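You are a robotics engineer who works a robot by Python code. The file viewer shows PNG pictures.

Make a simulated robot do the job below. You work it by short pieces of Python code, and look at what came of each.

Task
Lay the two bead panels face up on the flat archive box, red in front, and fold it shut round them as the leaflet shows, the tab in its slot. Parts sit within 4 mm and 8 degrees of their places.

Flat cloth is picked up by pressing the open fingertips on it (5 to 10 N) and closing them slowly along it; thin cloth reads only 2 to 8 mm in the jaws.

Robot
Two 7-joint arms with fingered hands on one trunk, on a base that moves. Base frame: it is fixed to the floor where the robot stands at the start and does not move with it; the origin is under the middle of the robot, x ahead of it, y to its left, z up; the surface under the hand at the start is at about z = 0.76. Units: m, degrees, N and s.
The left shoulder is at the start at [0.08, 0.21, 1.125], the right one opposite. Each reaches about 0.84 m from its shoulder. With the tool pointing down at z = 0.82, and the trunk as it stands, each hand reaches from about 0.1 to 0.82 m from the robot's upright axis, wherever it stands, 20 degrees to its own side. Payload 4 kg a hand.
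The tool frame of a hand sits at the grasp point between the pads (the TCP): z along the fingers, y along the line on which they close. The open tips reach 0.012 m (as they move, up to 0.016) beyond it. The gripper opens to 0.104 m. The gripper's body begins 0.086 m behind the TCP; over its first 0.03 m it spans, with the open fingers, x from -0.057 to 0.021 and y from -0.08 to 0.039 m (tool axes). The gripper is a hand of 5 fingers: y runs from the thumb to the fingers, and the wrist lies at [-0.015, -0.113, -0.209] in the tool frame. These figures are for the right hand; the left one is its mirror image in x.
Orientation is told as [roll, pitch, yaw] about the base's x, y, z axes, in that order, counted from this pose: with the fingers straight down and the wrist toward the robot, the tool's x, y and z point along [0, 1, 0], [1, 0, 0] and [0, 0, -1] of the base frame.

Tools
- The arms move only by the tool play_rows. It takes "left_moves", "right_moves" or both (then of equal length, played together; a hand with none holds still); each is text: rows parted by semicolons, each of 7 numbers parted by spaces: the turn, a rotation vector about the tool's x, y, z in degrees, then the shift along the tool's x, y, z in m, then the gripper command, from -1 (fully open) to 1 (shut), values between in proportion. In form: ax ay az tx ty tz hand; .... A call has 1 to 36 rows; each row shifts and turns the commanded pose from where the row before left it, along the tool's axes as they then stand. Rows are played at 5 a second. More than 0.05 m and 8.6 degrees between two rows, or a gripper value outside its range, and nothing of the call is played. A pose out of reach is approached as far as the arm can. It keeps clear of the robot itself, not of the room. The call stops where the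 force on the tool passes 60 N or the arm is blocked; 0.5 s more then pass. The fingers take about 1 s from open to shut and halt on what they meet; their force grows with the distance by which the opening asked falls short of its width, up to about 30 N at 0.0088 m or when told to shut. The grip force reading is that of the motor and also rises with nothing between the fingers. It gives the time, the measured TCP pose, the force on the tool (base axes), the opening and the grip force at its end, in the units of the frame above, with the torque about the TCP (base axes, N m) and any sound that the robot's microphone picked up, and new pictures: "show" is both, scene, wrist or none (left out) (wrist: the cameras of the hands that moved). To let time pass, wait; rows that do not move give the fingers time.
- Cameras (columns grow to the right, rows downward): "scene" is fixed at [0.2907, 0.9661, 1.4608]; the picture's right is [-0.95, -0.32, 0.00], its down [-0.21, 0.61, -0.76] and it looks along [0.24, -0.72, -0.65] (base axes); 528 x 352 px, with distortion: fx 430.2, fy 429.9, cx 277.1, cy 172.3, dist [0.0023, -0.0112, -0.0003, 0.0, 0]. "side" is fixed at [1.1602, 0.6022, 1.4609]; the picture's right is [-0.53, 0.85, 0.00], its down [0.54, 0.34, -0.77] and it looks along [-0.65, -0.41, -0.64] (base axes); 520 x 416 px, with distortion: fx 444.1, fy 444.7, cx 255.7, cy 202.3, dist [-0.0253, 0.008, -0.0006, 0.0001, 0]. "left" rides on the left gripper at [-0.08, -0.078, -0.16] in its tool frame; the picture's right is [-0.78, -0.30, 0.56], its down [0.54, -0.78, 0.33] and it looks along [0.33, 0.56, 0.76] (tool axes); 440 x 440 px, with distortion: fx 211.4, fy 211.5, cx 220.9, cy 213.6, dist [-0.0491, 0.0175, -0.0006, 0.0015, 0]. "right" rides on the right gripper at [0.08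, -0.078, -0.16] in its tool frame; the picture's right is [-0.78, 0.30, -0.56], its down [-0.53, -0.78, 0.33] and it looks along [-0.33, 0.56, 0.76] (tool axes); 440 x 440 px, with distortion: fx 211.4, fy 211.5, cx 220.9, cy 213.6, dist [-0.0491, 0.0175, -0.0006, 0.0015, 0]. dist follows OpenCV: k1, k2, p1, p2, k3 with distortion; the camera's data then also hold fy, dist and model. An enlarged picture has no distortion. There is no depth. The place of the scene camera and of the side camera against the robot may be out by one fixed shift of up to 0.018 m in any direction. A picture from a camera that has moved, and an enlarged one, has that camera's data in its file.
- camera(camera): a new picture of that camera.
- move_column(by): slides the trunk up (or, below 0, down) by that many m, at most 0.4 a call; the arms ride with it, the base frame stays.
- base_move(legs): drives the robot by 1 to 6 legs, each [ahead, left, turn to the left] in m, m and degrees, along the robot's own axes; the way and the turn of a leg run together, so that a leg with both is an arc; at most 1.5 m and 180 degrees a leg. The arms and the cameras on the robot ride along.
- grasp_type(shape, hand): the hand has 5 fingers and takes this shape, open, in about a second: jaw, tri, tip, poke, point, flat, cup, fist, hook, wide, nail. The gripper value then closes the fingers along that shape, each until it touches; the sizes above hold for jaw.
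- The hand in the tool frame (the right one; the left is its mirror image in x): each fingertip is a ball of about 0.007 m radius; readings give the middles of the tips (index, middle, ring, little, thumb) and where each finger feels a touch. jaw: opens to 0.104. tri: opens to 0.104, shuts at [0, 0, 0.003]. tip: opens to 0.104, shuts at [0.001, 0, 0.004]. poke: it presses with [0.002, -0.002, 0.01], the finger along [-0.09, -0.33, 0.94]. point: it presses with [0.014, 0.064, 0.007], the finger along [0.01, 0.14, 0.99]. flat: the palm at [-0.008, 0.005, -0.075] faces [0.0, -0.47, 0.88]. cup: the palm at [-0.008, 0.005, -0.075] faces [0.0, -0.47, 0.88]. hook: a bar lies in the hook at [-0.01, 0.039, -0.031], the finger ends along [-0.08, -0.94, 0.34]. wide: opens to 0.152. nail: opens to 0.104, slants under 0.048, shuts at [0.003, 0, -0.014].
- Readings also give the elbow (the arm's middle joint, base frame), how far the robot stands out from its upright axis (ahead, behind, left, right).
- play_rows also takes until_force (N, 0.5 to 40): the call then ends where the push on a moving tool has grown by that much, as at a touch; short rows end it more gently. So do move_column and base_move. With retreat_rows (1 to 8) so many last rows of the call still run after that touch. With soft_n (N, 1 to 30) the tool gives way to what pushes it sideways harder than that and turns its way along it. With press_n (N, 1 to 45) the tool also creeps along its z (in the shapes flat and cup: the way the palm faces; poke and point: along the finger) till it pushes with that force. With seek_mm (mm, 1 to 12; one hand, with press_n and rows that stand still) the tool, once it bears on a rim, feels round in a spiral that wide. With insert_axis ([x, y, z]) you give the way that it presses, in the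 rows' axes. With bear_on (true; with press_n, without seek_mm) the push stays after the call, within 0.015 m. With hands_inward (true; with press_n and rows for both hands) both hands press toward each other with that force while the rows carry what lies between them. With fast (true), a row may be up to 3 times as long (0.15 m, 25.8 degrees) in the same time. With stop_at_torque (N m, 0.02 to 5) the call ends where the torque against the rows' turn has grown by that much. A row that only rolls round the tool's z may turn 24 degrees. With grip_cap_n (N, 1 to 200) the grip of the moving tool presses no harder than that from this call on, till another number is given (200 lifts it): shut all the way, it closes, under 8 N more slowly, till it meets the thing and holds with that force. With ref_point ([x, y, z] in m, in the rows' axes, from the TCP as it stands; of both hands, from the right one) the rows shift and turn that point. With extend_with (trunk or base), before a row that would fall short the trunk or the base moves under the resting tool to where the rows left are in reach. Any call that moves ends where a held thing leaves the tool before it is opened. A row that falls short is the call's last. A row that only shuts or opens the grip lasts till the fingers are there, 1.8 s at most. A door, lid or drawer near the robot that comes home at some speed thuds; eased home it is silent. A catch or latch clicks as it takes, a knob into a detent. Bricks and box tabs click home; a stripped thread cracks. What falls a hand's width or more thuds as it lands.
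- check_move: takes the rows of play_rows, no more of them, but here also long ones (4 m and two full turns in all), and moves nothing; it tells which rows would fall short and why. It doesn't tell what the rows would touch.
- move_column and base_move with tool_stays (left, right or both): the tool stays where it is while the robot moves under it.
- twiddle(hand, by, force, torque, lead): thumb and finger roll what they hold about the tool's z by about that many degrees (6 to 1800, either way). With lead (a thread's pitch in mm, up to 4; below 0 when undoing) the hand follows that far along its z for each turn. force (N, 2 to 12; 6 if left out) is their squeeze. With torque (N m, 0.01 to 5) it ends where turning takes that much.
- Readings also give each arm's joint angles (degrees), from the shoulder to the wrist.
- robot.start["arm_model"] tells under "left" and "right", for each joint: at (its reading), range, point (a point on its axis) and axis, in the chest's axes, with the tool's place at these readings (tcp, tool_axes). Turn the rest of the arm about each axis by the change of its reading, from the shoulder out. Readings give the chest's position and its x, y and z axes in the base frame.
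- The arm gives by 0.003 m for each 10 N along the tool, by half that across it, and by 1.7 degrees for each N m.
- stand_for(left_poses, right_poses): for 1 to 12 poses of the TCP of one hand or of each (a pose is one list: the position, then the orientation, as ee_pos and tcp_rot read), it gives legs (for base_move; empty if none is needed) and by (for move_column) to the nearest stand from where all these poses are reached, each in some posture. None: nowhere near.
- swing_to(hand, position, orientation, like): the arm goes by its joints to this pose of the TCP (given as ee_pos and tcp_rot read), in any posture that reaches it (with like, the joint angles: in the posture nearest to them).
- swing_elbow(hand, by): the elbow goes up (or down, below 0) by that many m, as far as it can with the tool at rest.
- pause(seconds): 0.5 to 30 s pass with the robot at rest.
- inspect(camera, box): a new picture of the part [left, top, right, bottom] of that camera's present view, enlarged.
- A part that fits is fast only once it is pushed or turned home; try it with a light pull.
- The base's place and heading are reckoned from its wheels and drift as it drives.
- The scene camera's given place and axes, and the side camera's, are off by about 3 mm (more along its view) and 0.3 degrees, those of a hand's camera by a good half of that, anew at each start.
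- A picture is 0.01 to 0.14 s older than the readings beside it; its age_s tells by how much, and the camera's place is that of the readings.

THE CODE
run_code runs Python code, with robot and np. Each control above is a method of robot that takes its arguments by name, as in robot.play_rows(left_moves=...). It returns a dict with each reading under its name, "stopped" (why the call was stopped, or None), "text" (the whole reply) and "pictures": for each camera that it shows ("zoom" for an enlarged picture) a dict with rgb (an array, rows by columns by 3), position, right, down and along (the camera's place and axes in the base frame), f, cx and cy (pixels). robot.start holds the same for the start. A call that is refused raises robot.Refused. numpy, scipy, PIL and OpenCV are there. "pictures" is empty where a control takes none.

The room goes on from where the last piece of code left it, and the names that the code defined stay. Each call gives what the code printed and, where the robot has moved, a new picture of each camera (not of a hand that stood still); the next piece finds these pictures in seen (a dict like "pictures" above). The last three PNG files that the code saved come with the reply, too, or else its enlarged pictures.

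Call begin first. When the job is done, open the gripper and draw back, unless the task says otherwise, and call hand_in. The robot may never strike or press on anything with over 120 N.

Request:
begin()

```text
The code runs in /workdir/runs/start0.
t: 0.0
left_ee_pos: [0.4611, 0.3424, 1.0051]
left_tcp_rot: [-0.2, 0.1, 0.0]
left_wrist_force: [0.3, 0.2, -0.7]
left_moment: [0.02, 0.02, -0.01]
left_width: 0.1037
left_grasp_force: 0.0
left_shape: jaw
left_fingertips: [[-0.0052, 0.058, 0.0029], [0.0111, 0.0588, 0.0038], [0.028, 0.0592, 0.0005], [0.0429, 0.0571, -0.0194], [-0.0003, -0.0589, 0.0012]]
left_joint angles: [51.5, 56.5, -26.9, 109.0, 44.1, -115.4, 7.2]
left_elbow: [0.2231, 0.4036, 0.9445]
right_ee_pos: [0.4936, -0.0184, 1.0018]
right_tcp_rot: [0.0, 0.1, 0.0]
right_wrist_force: [-1.0, 0.4, 0.0]
right_moment: [-0.01, -0.06, -0.03]
right_width: 0.1037
right_grasp_force: 0.1
right_shape: jaw
right_fingertips: [[0.0048, 0.0577, 0.0033], [-0.0117, 0.0592, 0.0046], [-0.0279, 0.0591, 0.0002], [-0.0425, 0.0572, -0.0188], [0.0002, -0.0587, 0.0021]]
right_joint angles: [-41.8, 55.4, 14.0, 99.7, -32.6, -115.3, 5.8]
right_elbow: [0.2535, -0.0505, 0.9363]
trunk travel left (down, up): [-0.5, 0.34]
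robot x, y, heading: [0.0024, 0.0016, 0.0]
stands out: [0.569, 0.27, 0.472, 0.3]
chest position: [0.0039, 0.0015, 1.1238]
chest axes: [[1.0, 0.0, -0.0025], [0.0, 1.0, -0.0014], [0.0025, 0.0014, 1.0]]
at 0 s; pictures: scene, right, left, side
```

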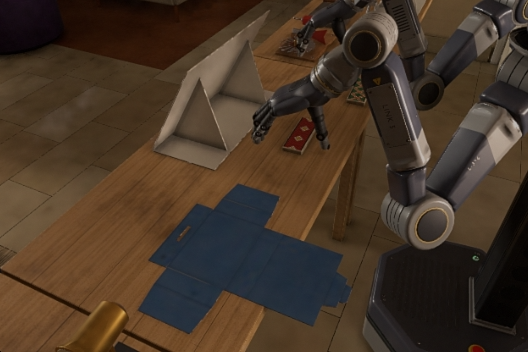

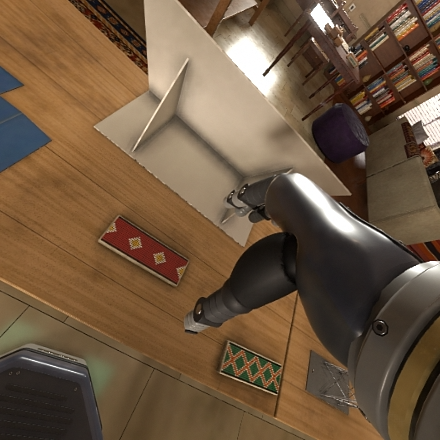

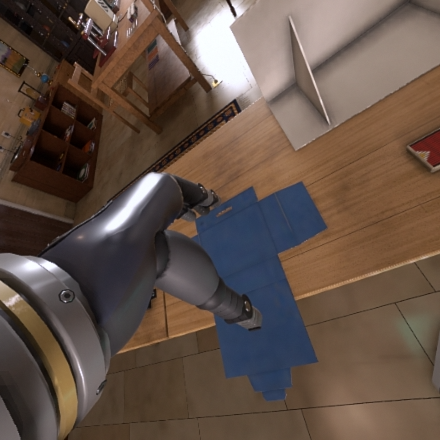

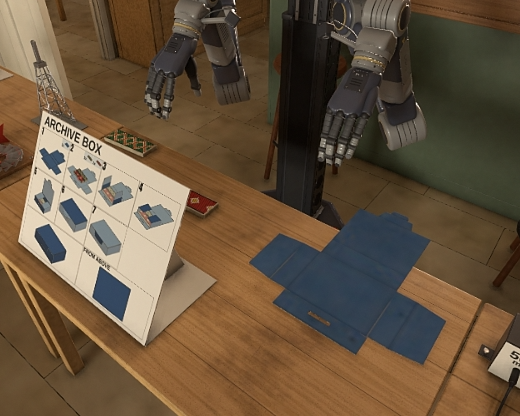

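```python
from PIL import Image
import cv2
r=robot.inspect(camera='side', box=[10,100,200,350])
print(r['text'])
Image.fromarray(r['pictures']['zoom']['rgb']).save('a.png')
print(r['pictures']['zoom']['rgb'].shape)
r=robot.inspect(camera='side', box=[230,190,470,380])
Image.fromarray(r['pictures']['zoom']['rgb']).save('b.png')
r=robot.inspect(camera='scene', box=[125,165,365,345])
Image.fromarray(r['pictures']['zoom']['rgb']).save('c.png')
print(robot.start.keys())
print(robot.start['arm_model'])
```

```text
1.66 times; it has an f, cx and cy of its own
(417, 520, 3)
dict_keys(['stopped', 'text', 't', 'left_ee_pos', 'left_tcp_rot', 'left_wrist_force', 'left_moment', 'left_width', 'left_grasp_force', 'left_shape', 'left_fingertips', 'left_joint angles', 'left_elbow', 'right_ee_pos', 'right_tcp_rot', 'right_wrist_force', 'right_moment', 'right_width', 'right_grasp_force', 'right_shape', 'right_fingertips', 'right_joint angles', 'right_elbow', 'trunk travel left (down, up)', 'robot x, y, heading', 'stands out', 'chest position', 'chest axes', 'pictures', 'arm_model'])
{'left': {'at': [51.53, 56.49, -26.92, 108.95, 44.05, -115.39, 7.22], 'range': [[-107.0, 107.0], [-66.0, 124.0], [-147.0, 147.0], [2.0, 147.0], [-164.0, 164.0], [-115.0, 115.0], [-172.0, 172.0]], 'point': [[0.077, 0.2084, 0.0706], [0.0772, 0.2085, 0.0006], [0.124, 0.2673, -0.0489], [0.22, 0.4025, -0.1793], [0.2495, 0.3784, -0.0889], [0.3422, 0.3549, 0.0913], [0.3845, 0.355, 0.0355]], 'axis': [[-0.0025, -0.0014, 1.0], [0.783, -0.6221, 0.0011], [-0.52, -0.6536, 0.5499], [0.5435, -0.7498, -0.3772], [-0.4543, 0.1151, -0.8834], [-0.1002, -0.9919, -0.0778], [-0.6049, -0.0014, 0.7963]], 'slides': [False, False, False, False, False, False, False], 'tcp': [0.4565, 0.3403, -0.1175], 'tool_axes': [[0.0, 1.0, 0.0017], [1.0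, 0.0, 0.0039], [0.0039, 0.0017, -1.0]]}, 'right': {'at': [-41.76, 55.44, 14.01, 99.66, -32.59, -115.27, 5.77], 'range': [[-107.0, 107.0], [-66.0, 124.0], [-147.0, 147.0], [2.0, 147.0], [-164.0, 164.0], [-115.0, 115.0], [-172.0, 172.0]], 'point': [[0.077, -0.2116, 0.07], [0.0772, -0.2115, 0.0], [0.1326, -0.1621, -0.0509], [0.2505, -0.0505, -0.1855], [0.2805, -0.0533, -0.0922], [0.374, -0.0349, 0.0882], [0.4163, -0.0348, 0.0324]], 'axis': [[0.0025, 0.0014, -1.0], [0.666, -0.7459, 0.0006], [0.6157, 0.5492, -0.565], [0.5443, -0.8149, -0.1991], [0.4584, 0.0902, 0.8842], [0.0802, -0.995, 0.0599], [0.6048, 0.0008, -0.7964]], 'slides': [False, False, False, False, False, False, False], 'tcp': [0.4882, -0.0197, -0.1206], 'tool_axes': [[-0.0001, 1.0, 0.0009], [1.0, 0.0001, 0.0037], [0.0037, 0.0009, -1.0]]}}
at 0 s; pictures: a.png, b.png, c.png
```

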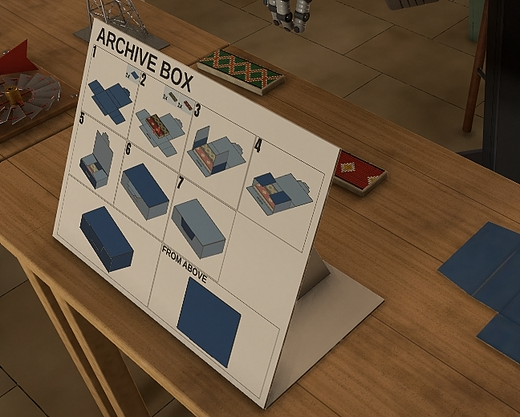

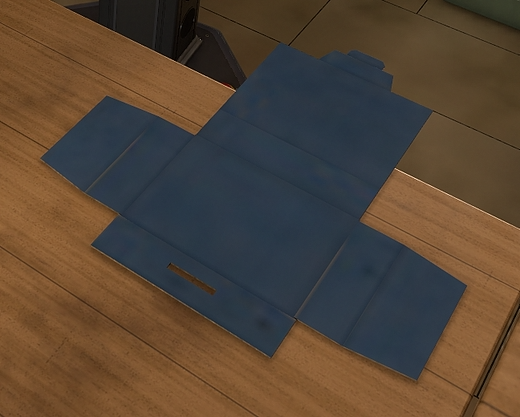

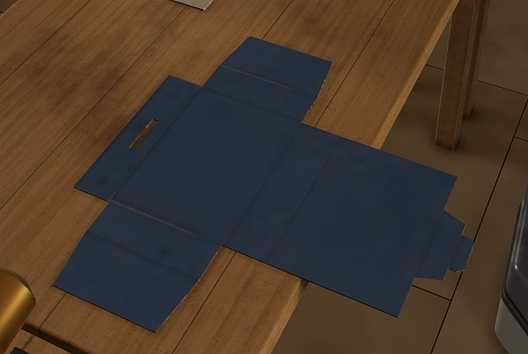

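```python
def zoom(cam, box, fn, scale=1):
    r=robot.inspect(camera=cam, box=list(box))
    p=r['pictures']['zoom']
    im=Image.fromarray(p['rgb'])
    if scale!=1: im=im.resize((int(im.width*scale),int(im.height*scale)),Image.LANCZOS)
    im.save(fn)
    return p
zoom('side',[28,125,118,197],'a.png',2)
zoom('side',[90,160,180,232],'b.png',2)
zoom('side',[22,175,132,268],'c.png',2)
```

```text
at 0 s; pictures: a.png, b.png, c.png
```

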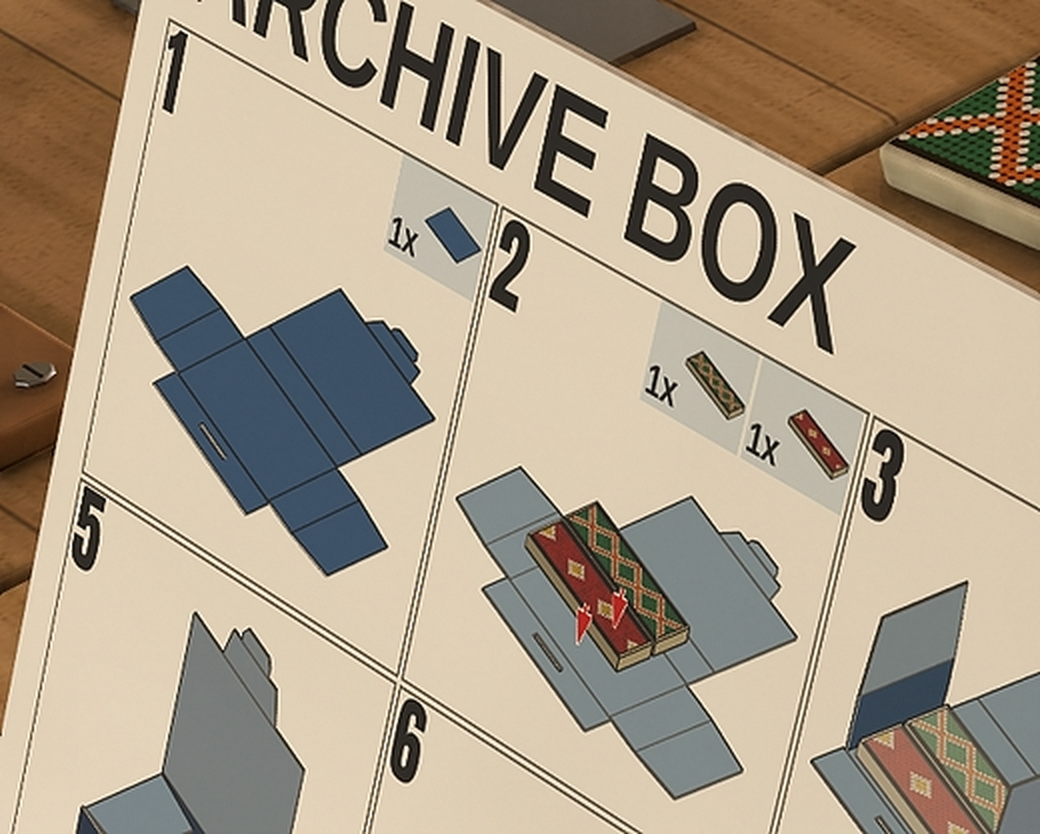

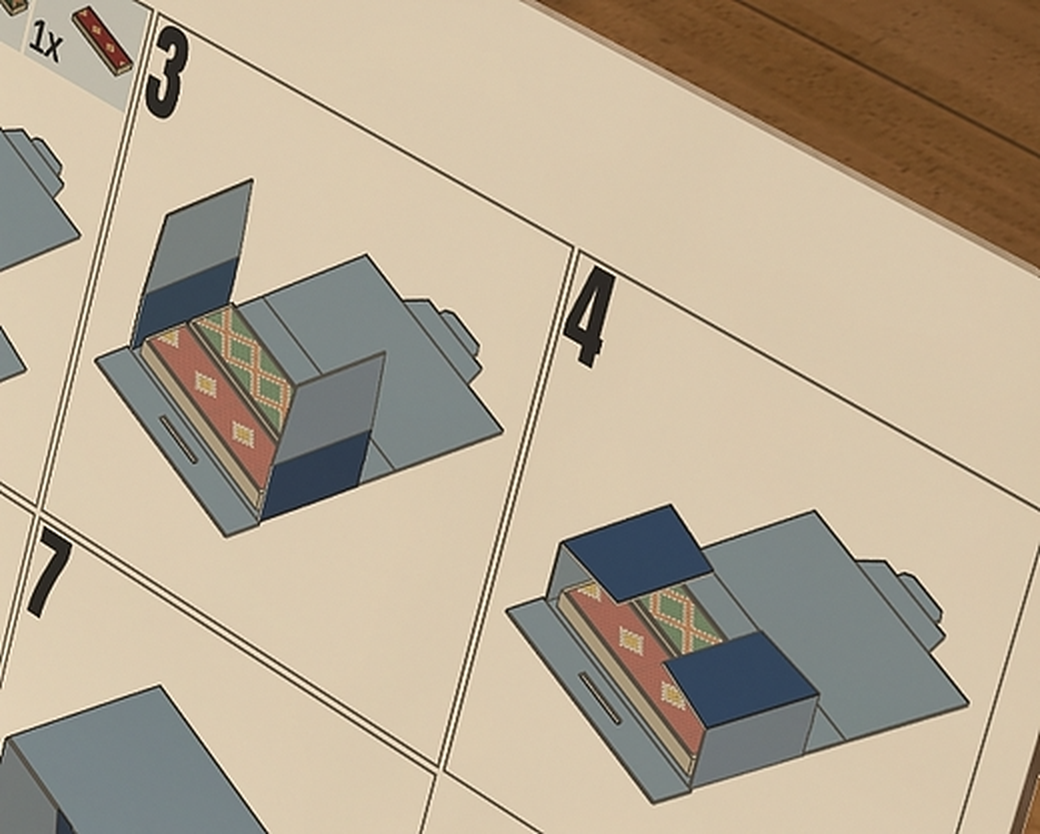

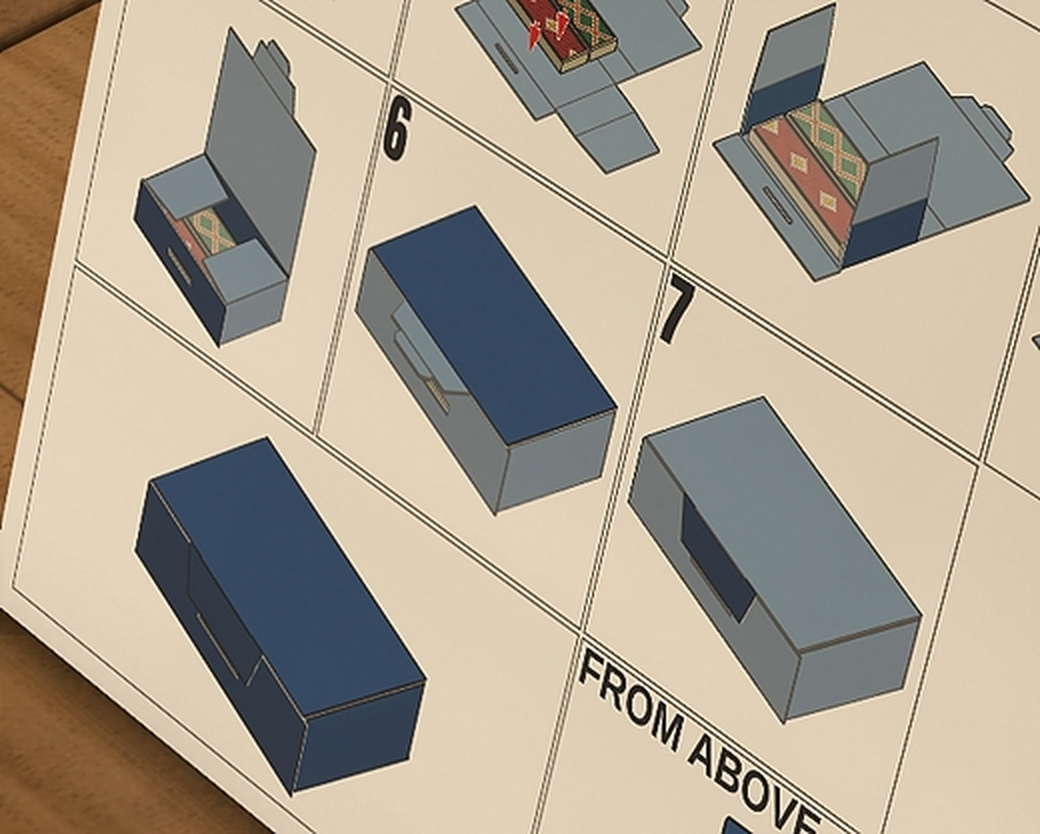

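```python
zoom('side',[50,190,130,254],'a.png',2)
zoom('side',[25,215,105,279],'b.png',2)
zoom('side',[70,240,170,330],'c.png',2)
```

```text
at 0 s; pictures: a.png, b.png, c.png
```

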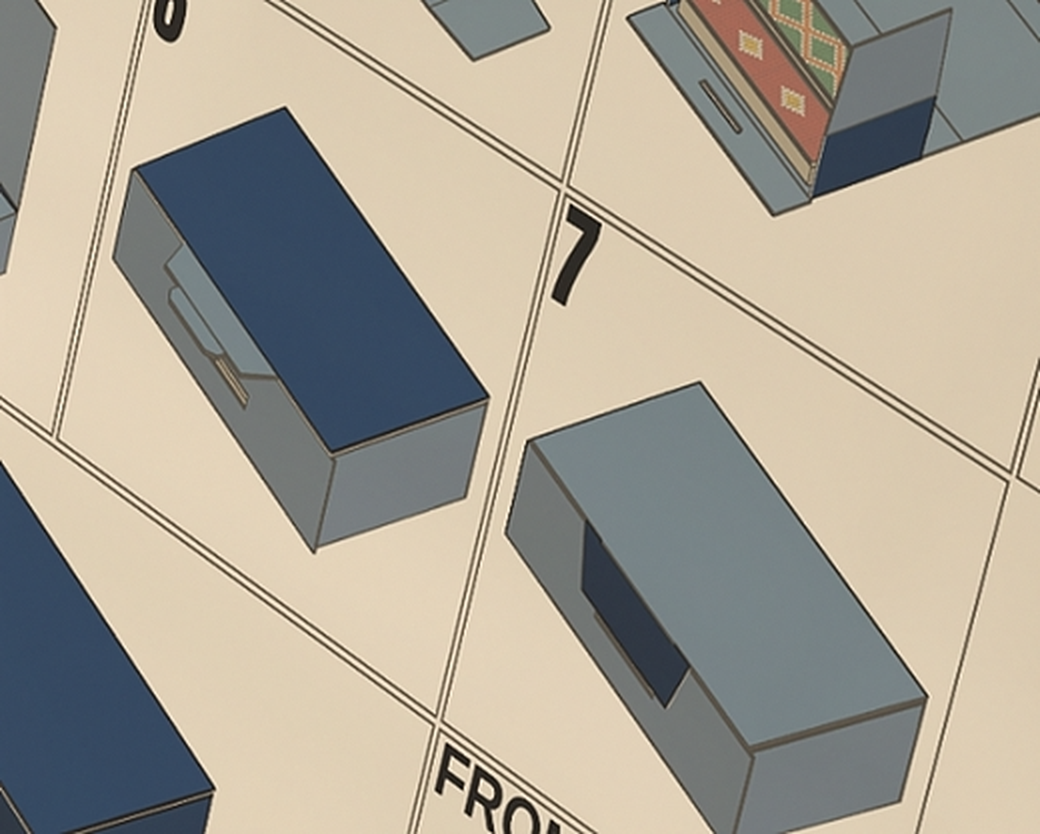

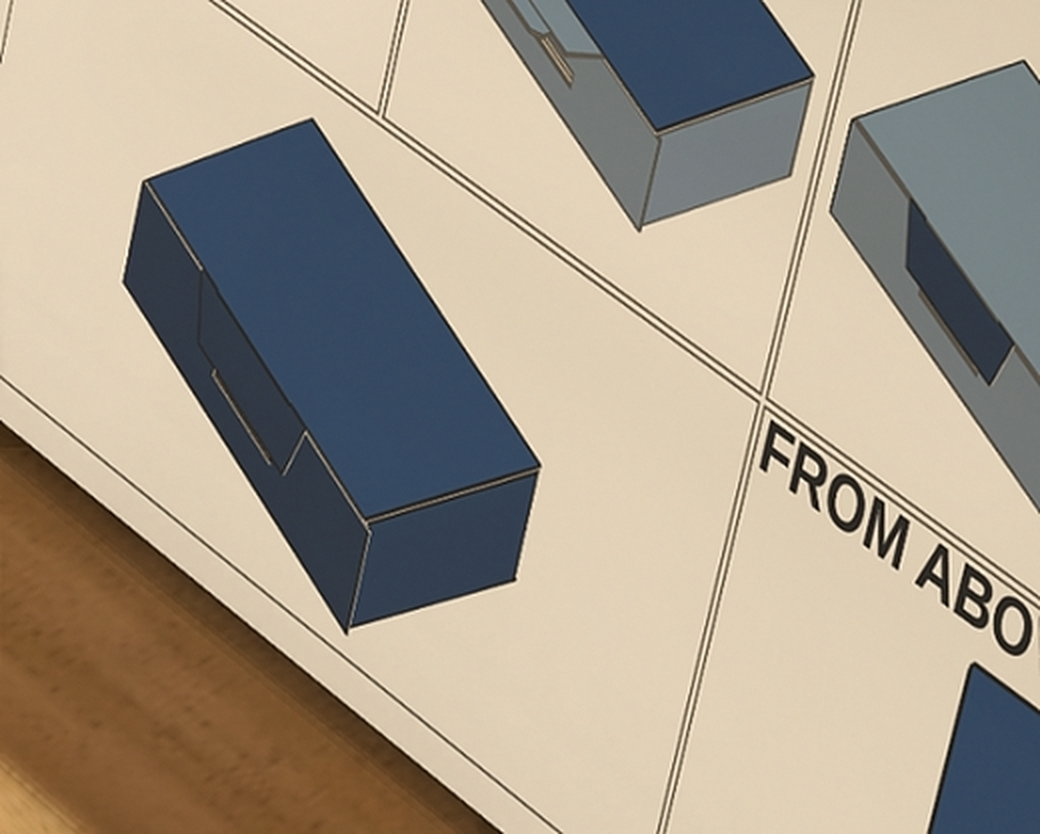

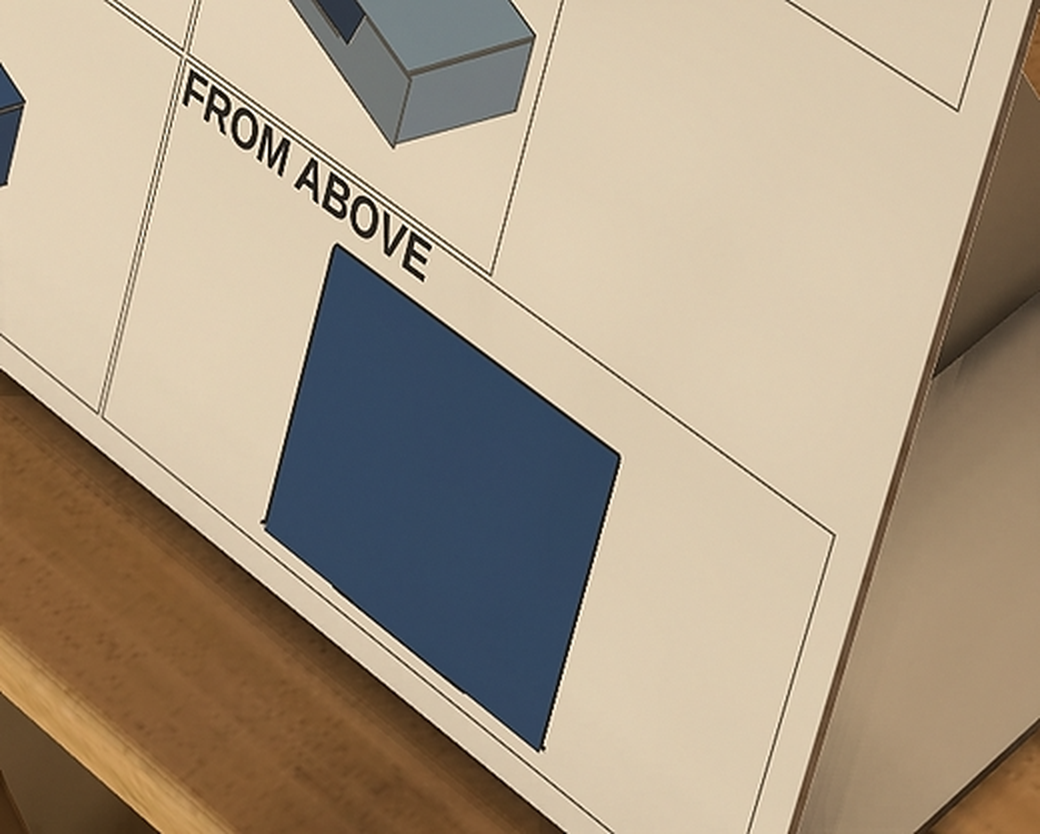

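```python
from scipy.spatial.transform import Rotation as Rot
def camK(p):
    fy=p.get('fy',p['f']); 
    d=np.array(p.get('dist',[0,0,0,0,0]) if p.get('dist') is not None else [0]*5,float)
    return np.array([[p['f'],0,p['cx']],[0,fy,p['cy']],[0,0,1.]]),d
def camR(p): return np.array([p['right'],p['down'],p['along']],float)
def proj(p,P):
    P=np.asarray(P,float); sh=P.shape[:-1]
    Q=(P.reshape(-1,3)-np.array(p['position']))@camR(p).T
    K,d=camK(p)
    x=Q[:,0]/Q[:,2]; y=Q[:,1]/Q[:,2]; r2=x*x+y*y
    k=1+d[0]*r2+d[1]*r2**2+d[4]*r2**3
    xd=x*k+2*d[2]*x*y+d[3]*(r2+2*x*x); yd=y*k+d[2]*(r2+2*y*y)+2*d[3]*x*y
    o=np.stack([K[0,0]*xd+K[0,2],K[1,1]*yd+K[1,2]],-1)
    o[Q[:,2]<=0]=-1e4
    return o.reshape(sh+(2,))
def ray(p,uv):
    K,d=camK(p)
    n=cv2.undistortPoints(np.array(uv,float).reshape(1,1,2),K,d).reshape(2)
    v=camR(p).T@np.array([n[0],n[1],1.]); return np.array(p['position'],float),v/np.linalg.norm(v)
def onz(p,uv,z):
    o,v=ray(p,uv); return o+v*(z-o[2])/v[2]
def tri(*pairs):
    A=np.zeros((3,3));b=np.zeros(3);rs=[]
    for p,uv in pairs:
        o,v=ray(p,uv);M=np.eye(3)-np.outer(v,v);A+=M;b+=M@o;rs.append((o,M))
    X=np.linalg.solve(A,b)
    return X,[float(np.linalg.norm(M@(X-o))) for o,M in rs]
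def rect(p,z,xr,yr,res=0.0005,grid=0.05,gain=1.0):
    # image: up = +x, left = +y
    xs=np.arange(xr[1],xr[0],-res); ys=np.arange(yr[1],yr[0],-res)
    X,Y=np.meshgrid(xs,ys,indexing='ij')
    uv=proj(p,np.stack([X,Y,np.full_like(X,z)],-1)).astype(np.float32)
    im=cv2.remap(np.ascontiguousarray(p['rgb']),uv[...,0],uv[...,1],cv2.INTER_CUBIC)
    im=np.clip(im.astype(float)*gain,0,255).astype(np.uint8)
    if grid:
        for x in np.arange(np.ceil(xr[0]/grid)*grid,xr[1],grid):
            r=int(round((xr[1]-x)/res)); cv2.line(im,(0,r),(12,r),(255,255,0),1); cv2.putText(im,'%.2f'%x,(14,r+4),0,0.4,(255,255,0),1)
            for y in np.arange(np.ceil(yr[0]/grid)*grid,yr[1],grid):
                c=int(round((yr[1]-y)/res)); cv2.drawMarker(im,(c,r),(255,255,0),cv2.MARKER_CROSS,5,1)
        for y in np.arange(np.ceil(yr[0]/grid)*grid,yr[1],grid):
            c=int(round((yr[1]-y)/res)); cv2.putText(im,'%.2f'%y,(c-14,12),0,0.4,(255,255,0),1)
    return im
def save(im,fn): Image.fromarray(im).save(fn)
print({k:(v if k!='rgb' else v.shape) for k,v in robot.start['pictures']['left'].items()})
zs=zoom('side',[230,190,470,380],'x.png'); zc=zoom('scene',[125,165,365,345],'x.png'); zl=zoom('left',[140,170,380,410],'x.png')
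print({k:(v if k!='rgb' else v.shape) for k,v in zs.items()})
for p,fn in((zs,'a.png'),(zc,'b.png'),(zl,'c.png')):
    save(rect(p,0.76,(0.25,0.72),(0.15,0.62),gain=1.7),fn)
```

```text
{'position': array([0.384 , 0.2643, 1.1658]), 'right': array([-0.2961, -0.7764, -0.5564]), 'down': array([-0.7776,  0.5342, -0.3316]), 'along': array([ 0.5546,  0.3345, -0.7619]), 'f': 211.4, 'cx': 220.9, 'cy': 213.6, 'fy': 211.5, 'dist': array([-0.0491,  0.0175, -0.0006,  0.0015,  0.    ]), 'model': 'radial', 'age_s': 0.134, 'rgb': (440, 440, 3)}
{'position': array([1.1602, 0.6022, 1.4609]), 'right': array([-0.5288,  0.8488,  0.    ]), 'down': array([ 0.544 ,  0.3389, -0.7676]), 'along': array([-0.6515, -0.4059, -0.6409]), 'f': 953.7, 'cx': 55.4, 'cy': 29.3, 'age_s': 0.133, 'rgb': (417, 520, 3)}
at 0 s; pictures: a.png, b.png, c.png
```

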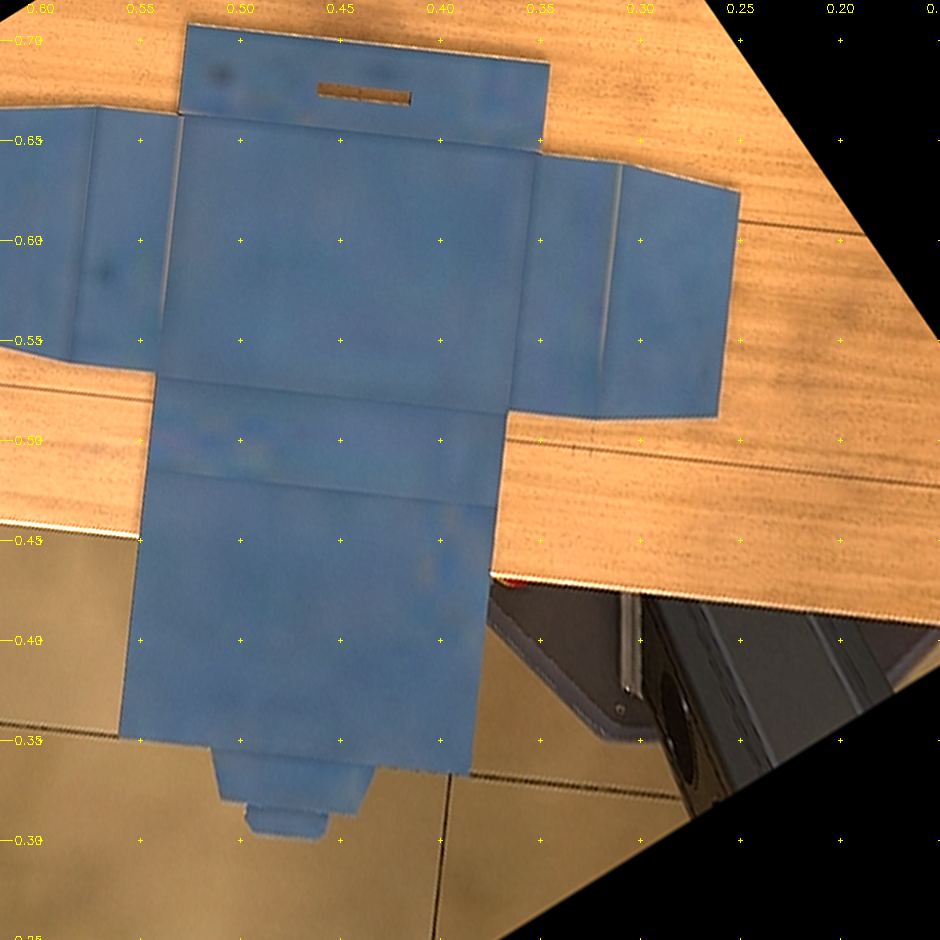

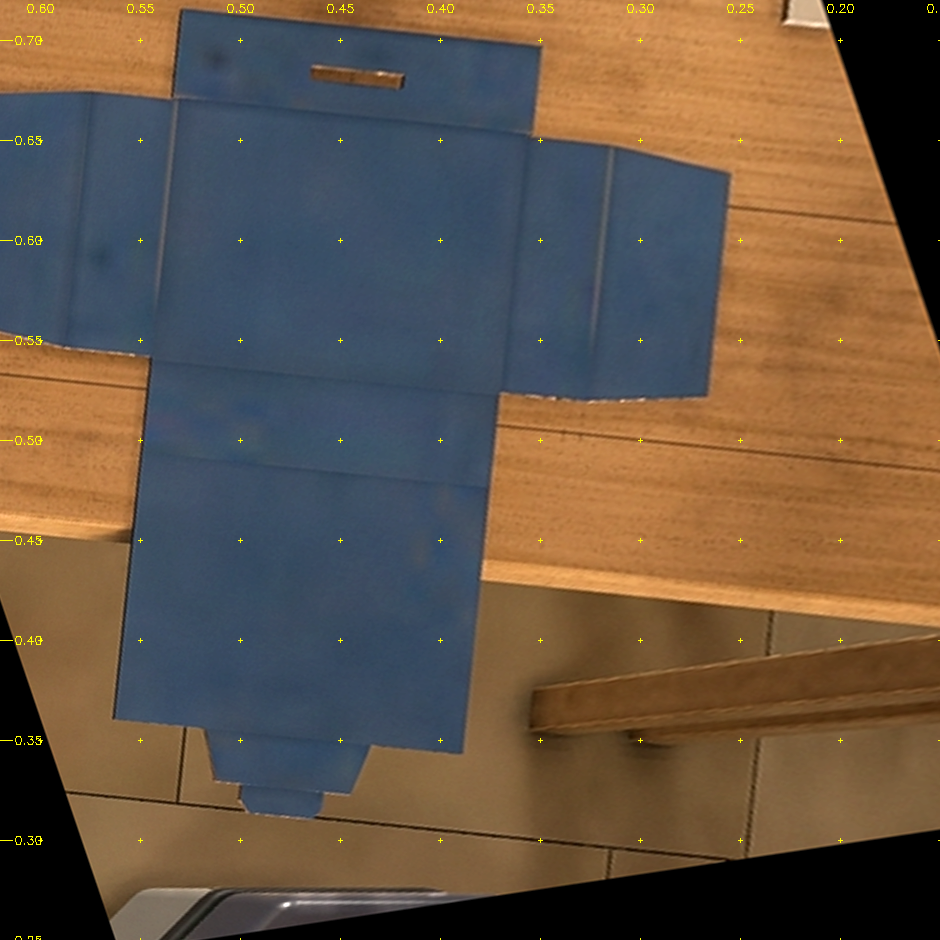

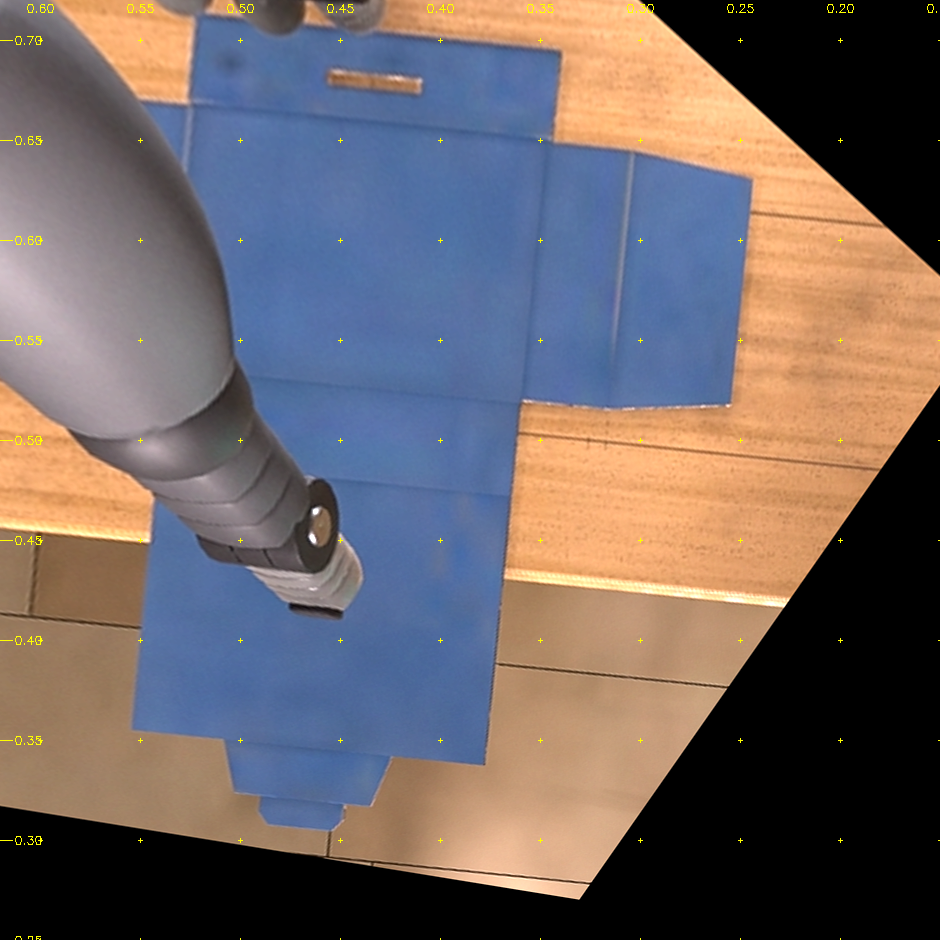

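```python
zr=zoom('right',[80,195,300,415],'x.png')
save(rect(zr,0.772,(0.30,0.70),(-0.40,0.25),res=0.0006,gain=1.3),'a.png')
p=zoom('right',[90,200,200,300],'b.png',2)
p2=zoom('right',[205,320,295,410],'c.png',2)
```

```text
at 0 s; pictures: a.png, b.png, c.png
```

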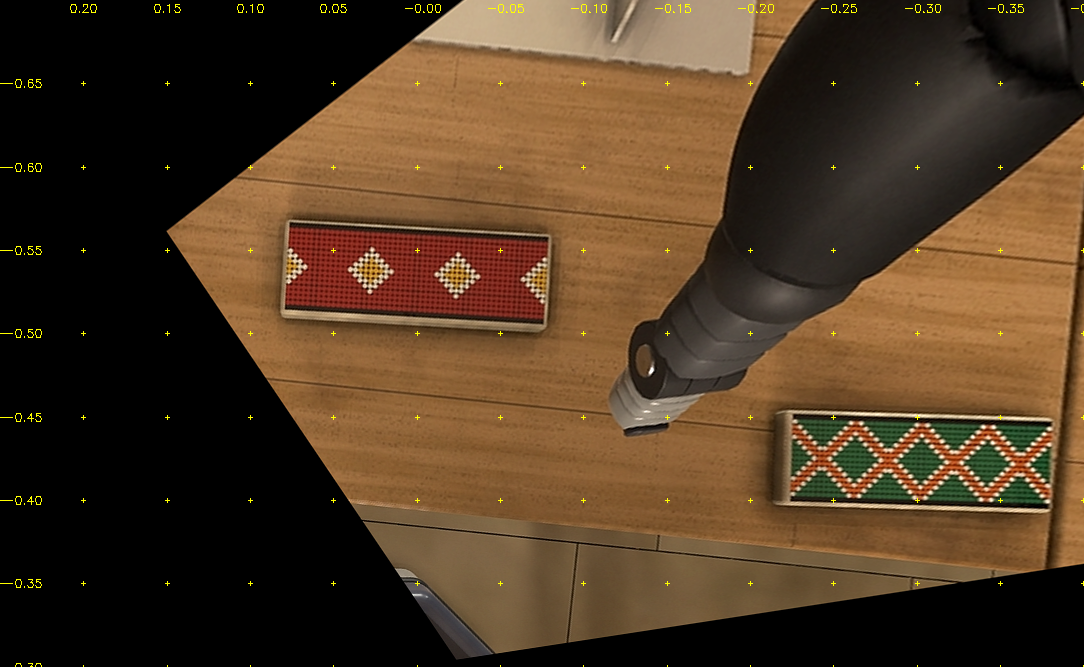

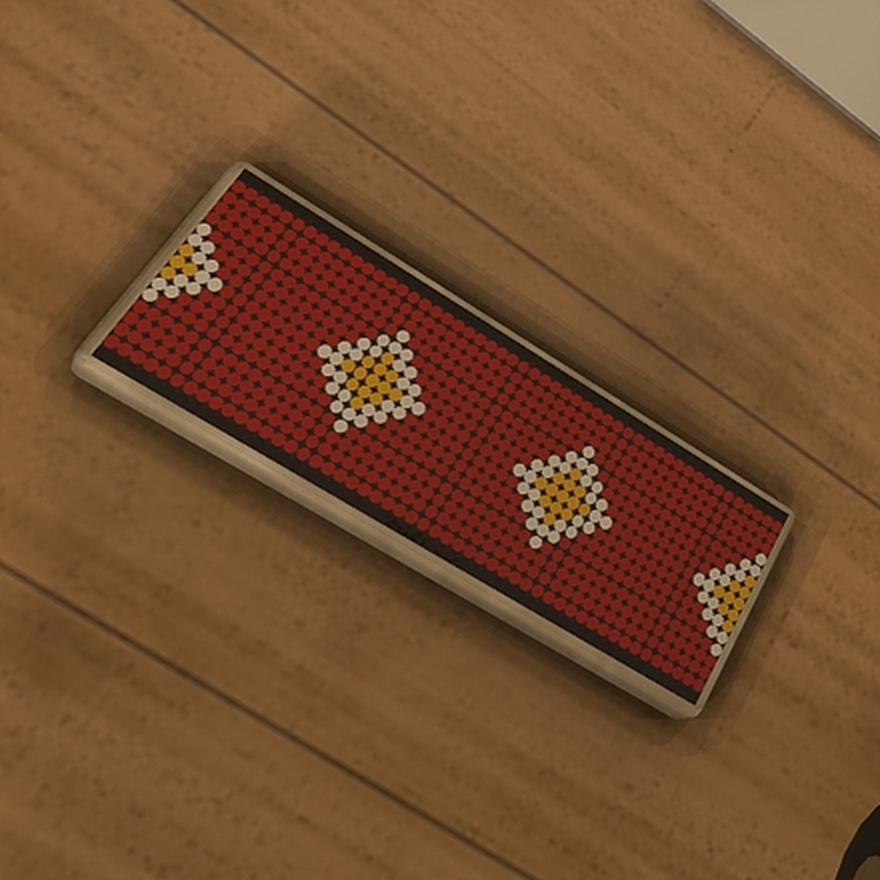

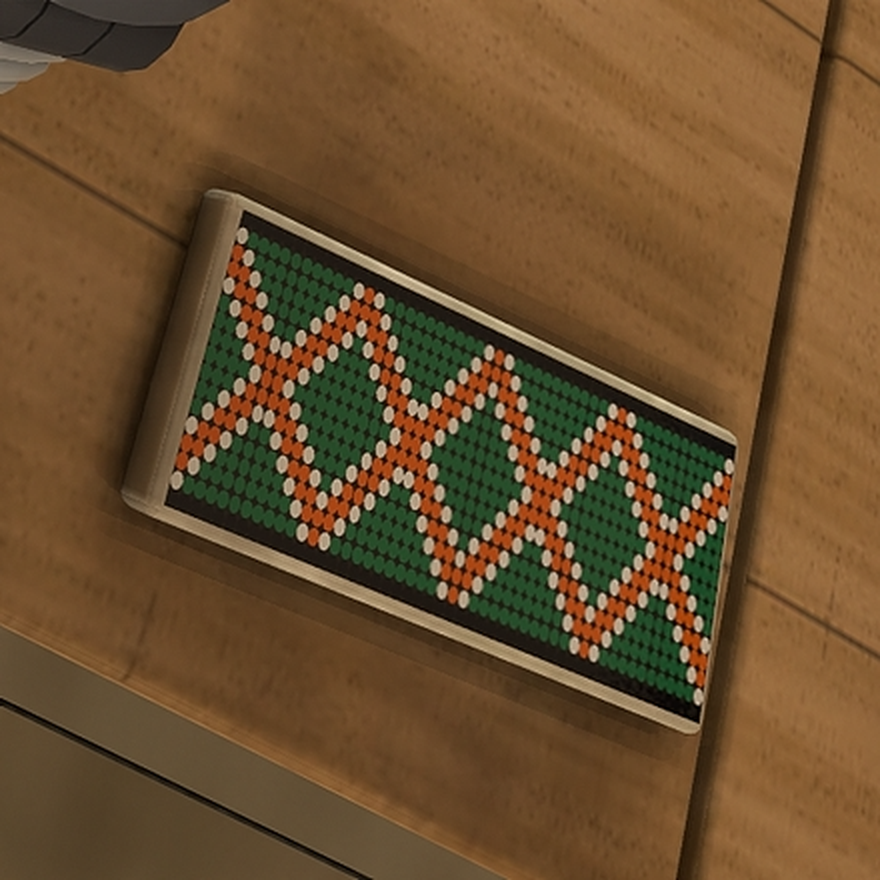

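```python
R0=np.array([[0,1,0],[1,0,0],[0,0,-1.]]).T
def RPY(r,p=None,y=None):
    v=r if p is None else [r,p,y]
    return Rot.from_euler('xyz',v,degrees=True).as_matrix()@R0
def toRPY(R): return Rot.from_matrix(R@R0.T).as_euler('xyz',degrees=True)
S=dict(robot.start)
G={'left':-1.0,'right':-1.0}
def upd(r):
    global S
    for k,v in r.items():
        if k not in('pictures',): S[k]=v
    return r
def pose(h): return np.array(S[h+'_ee_pos'],float),RPY(S[h+'_tcp_rot'])
def mkrows(p0,Ra,wps,g0,step=0.03,ang=6.0):
    # wps: list of (p,R,g[,n])
    rows=[];p=p0.copy();R=Ra.copy();g=g0
    for w in wps:
        p1=p if w[0] is None else np.array(w[0],float); R1=R if w[1] is None else w[1]; g1=g if (len(w)<3 or w[2] is None) else w[2]
        rv=Rot.from_matrix(R.T@R1).as_rotvec()
        n=max(1,int(np.ceil(np.linalg.norm(p1-p)/step-1e-9)),int(np.ceil(np.degrees(np.linalg.norm(rv))/ang-1e-9)))
        if len(w)>3 and w[3]: n=w[3]
        dp=(p1-p)/n; dR=Rot.from_rotvec(rv/n).as_matrix()
        for i in range(n):
            t=R.T@dp
            rows.append(list(np.degrees(rv/n))+list(t)+[g1])
            R=R@dR
        p=p1.copy();R=R1.copy();g=g1
    return rows
def txt(rows): return '; '.join(' '.join('%.5f'%v for v in r) for r in rows)
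def brief(r,hs=('left','right')):
    s='t=%.1f stop=%s'%(r['t'],r['stopped'])
    for h in hs:
        s+='\n %s p=%s rot=%s F=%s w=%.4f g=%.1f'%(h,np.round(r[h+'_ee_pos'],4).tolist(),np.round(r[h+'_tcp_rot'],1).tolist(),np.round(r[h+'_wrist_force'],1).tolist(),r[h+'_width'],r[h+'_grasp_force'])
    known=set(robot.start.keys())
    for k in r:
        if k not in known and r[k] is not None: s+='\n  %s: %s'%(k,r[k])
    print(s)
def go(h,wps,step=0.03,ang=6.0,quiet=False,**kw):
    p,R=pose(h); rows=mkrows(p,R,wps,G[h],step,ang)
    r=None
    for i in range(0,len(rows),36):
        r=upd(robot.play_rows(**{h+'_moves':txt(rows[i:i+36])},**kw))
        G[h]=rows[min(i+35,len(rows)-1)][6]
        if r['stopped']: break
    if not quiet: brief(r,(h,))
    return r
def chk(h,wps,step=0.05,ang=8.0):
    p,R=pose(h); rows=mkrows(p,R,wps,G[h],step,ang)
    r=robot.check_move(**{h+'_moves':txt(rows[:36])}); print(r['text']); return r
w=[([0.50,0.42,0.93],RPY(0,-20,-6),-1)]
chk('left',w)
r=go('left',w)
print(r['text'])
```

```text
every row is in reach
left fingertips at the last pose, as now bent (base frame): [[0.554, 0.408, 0.947], [0.557, 0.425, 0.947], [0.558, 0.442, 0.951], [0.551, 0.458, 0.968], [0.445, 0.426, 0.908]]
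t=2.0 stop=None
 left p=[0.4978, 0.4178, 0.9309] rot=[0.4, -20.0, -6.1] F=[-0.7, 0.3, -0.2] w=0.1037 g=0.0
  left joints allow a turn about the tool's z of: [170.0, -100.0]
t: 2.0
left_ee_pos: [0.4978, 0.4178, 0.9309]
left_tcp_rot: [0.4, -20.0, -6.1]
left_wrist_force: [-0.7, 0.3, -0.2]
left_moment: [0.01, -0.01, -0.02]
left_width: 0.1037
left_grasp_force: 0.0
left_shape: jaw
left_fingertips: [[-0.0052, 0.058, 0.0029], [0.0111, 0.0588, 0.0038], [0.028, 0.0592, 0.0005], [0.0429, 0.0571, -0.0194], [-0.0003, -0.0589, 0.0012]]
left_joint angles: [65.7, 35.3, -26.7, 103.3, 49.5, -82.7, -24.7]
left_elbow: [0.1377, 0.3568, 0.8667]
right_ee_pos: [0.4935, -0.0188, 1.0017]
right_tcp_rot: [-0.1, 0.1, 0.0]
right_wrist_force: [0.1, 0.1, 0.4]
right_moment: [0.0, 0.0, 0.03]
right_width: 0.1037
right_grasp_force: 0.1
right_shape: jaw
right_fingertips: [[0.0048, 0.0577, 0.0033], [-0.0117, 0.0592, 0.0046], [-0.0279, 0.0591, 0.0002], [-0.0425, 0.0572, -0.0188], [0.0002, -0.0587, 0.0021]]
right_joint angles: [-41.7, 55.6, 14.0, 99.6, -32.6, -115.4, 5.7]
right_elbow: [0.2535, -0.0505, 0.9363]
left joints allow a turn about the tool's z of: [170.0, -100.0]
trunk travel left (down, up): [-0.5, 0.34]
robot x, y, heading: [0.0024, 0.0016, 0.0]
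stands out: [0.569, 0.27, 0.5, 0.3]
chest position: [0.0026, 0.0005, 1.1236]
chest axes: [[1.0, 0.0, -0.0023], [0.0, 1.0, -0.0014], [0.0023, 0.0014, 1.0]]
at 2 s; pictures: scene, left, side
```

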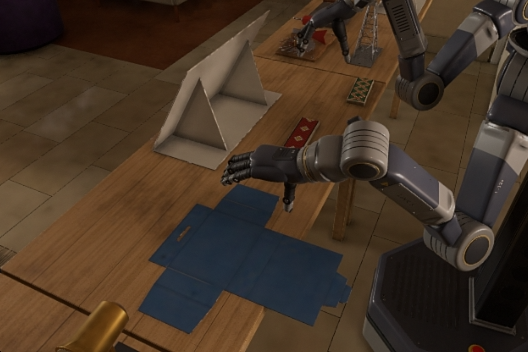

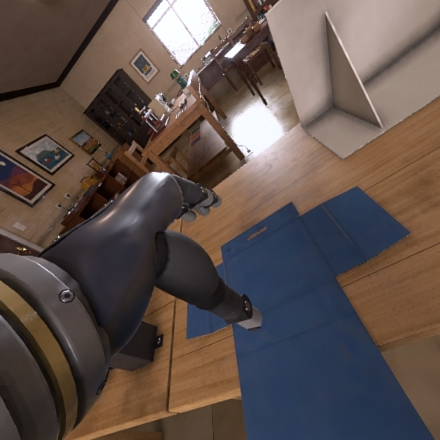

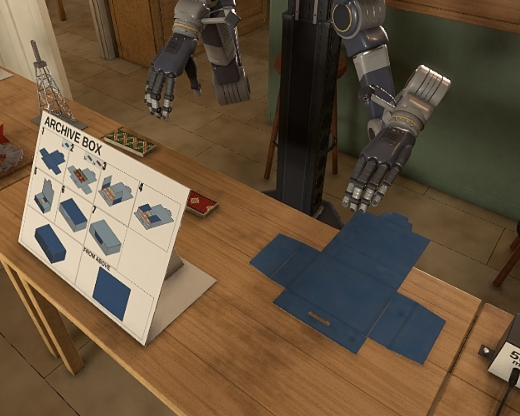

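```python
zoom('side',[355,290,455,370],'a.png',2)
zoom('side',[245,220,325,284],'b.png',2)
zoom('scene',[130,255,230,340],'c.png',2)
```

```text
at 2 s; pictures: a.png, b.png, c.png
```

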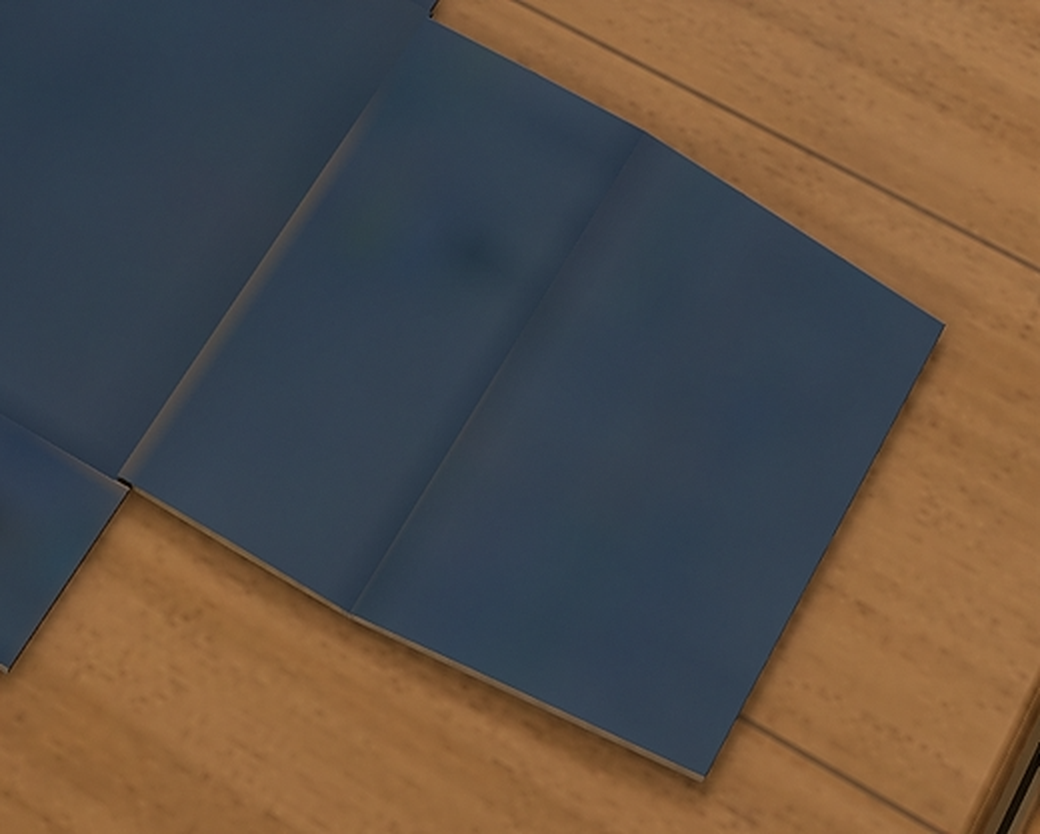

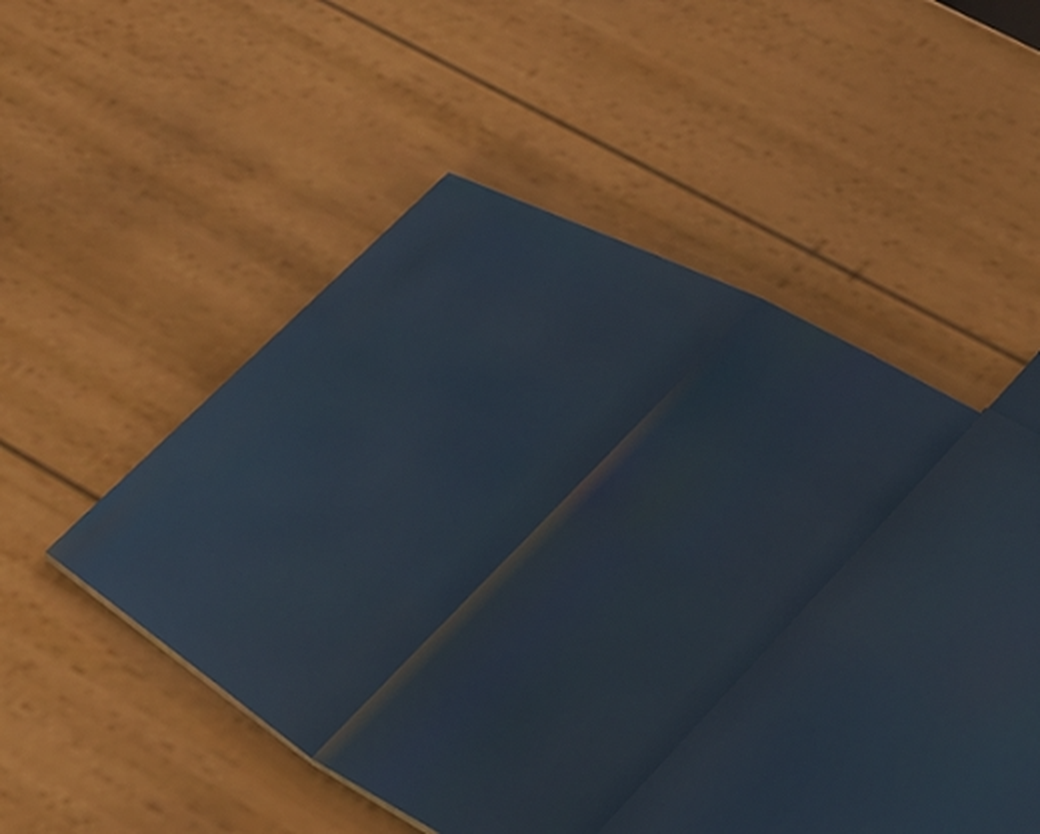

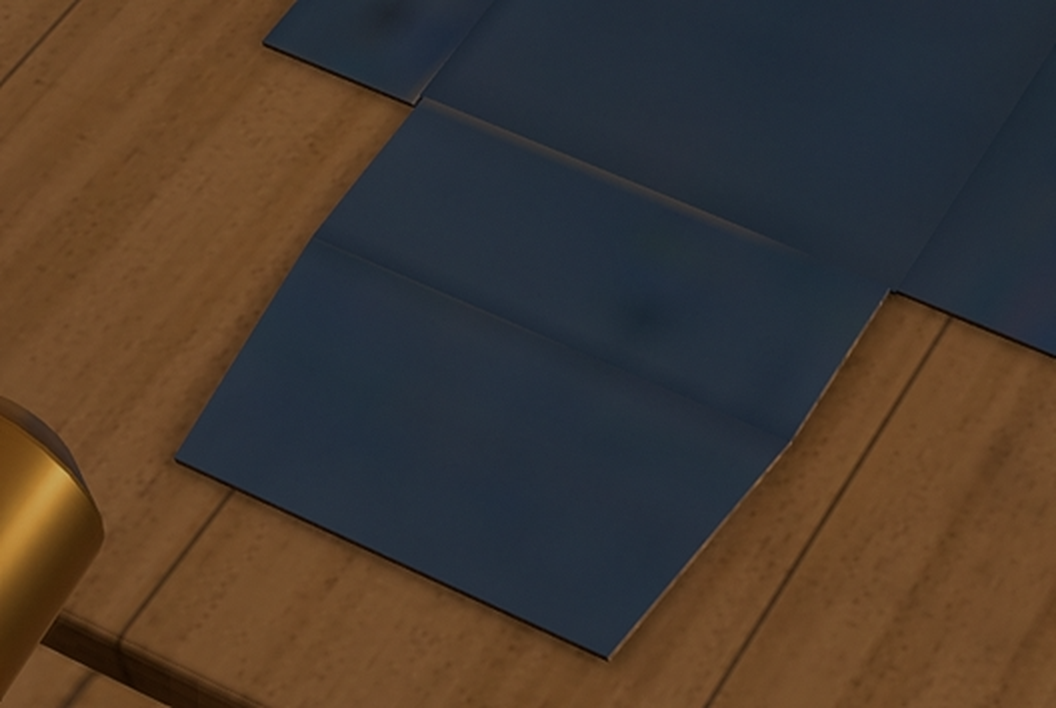

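```python
zl2=zoom('side',[55,150,141,219],'x.png')
Image.fromarray(zl2['rgb']).crop((40,40,240,240)).resize((1000,1000),Image.BICUBIC).save('a.png')
zl3=zoom('side',[85,160,171,229],'x.png')
Image.fromarray(zl3['rgb']).crop((60,80,260,280)).resize((1000,1000),Image.BICUBIC).save('b.png')
zl4=zoom('side',[110,175,196,244],'x.png')
Image.fromarray(zl4['rgb']).crop((130,130,400,360)).resize((1080,920),Image.BICUBIC).save('c.png')
```

```text
at 2 s; pictures: b.png, x.png, c.png
```

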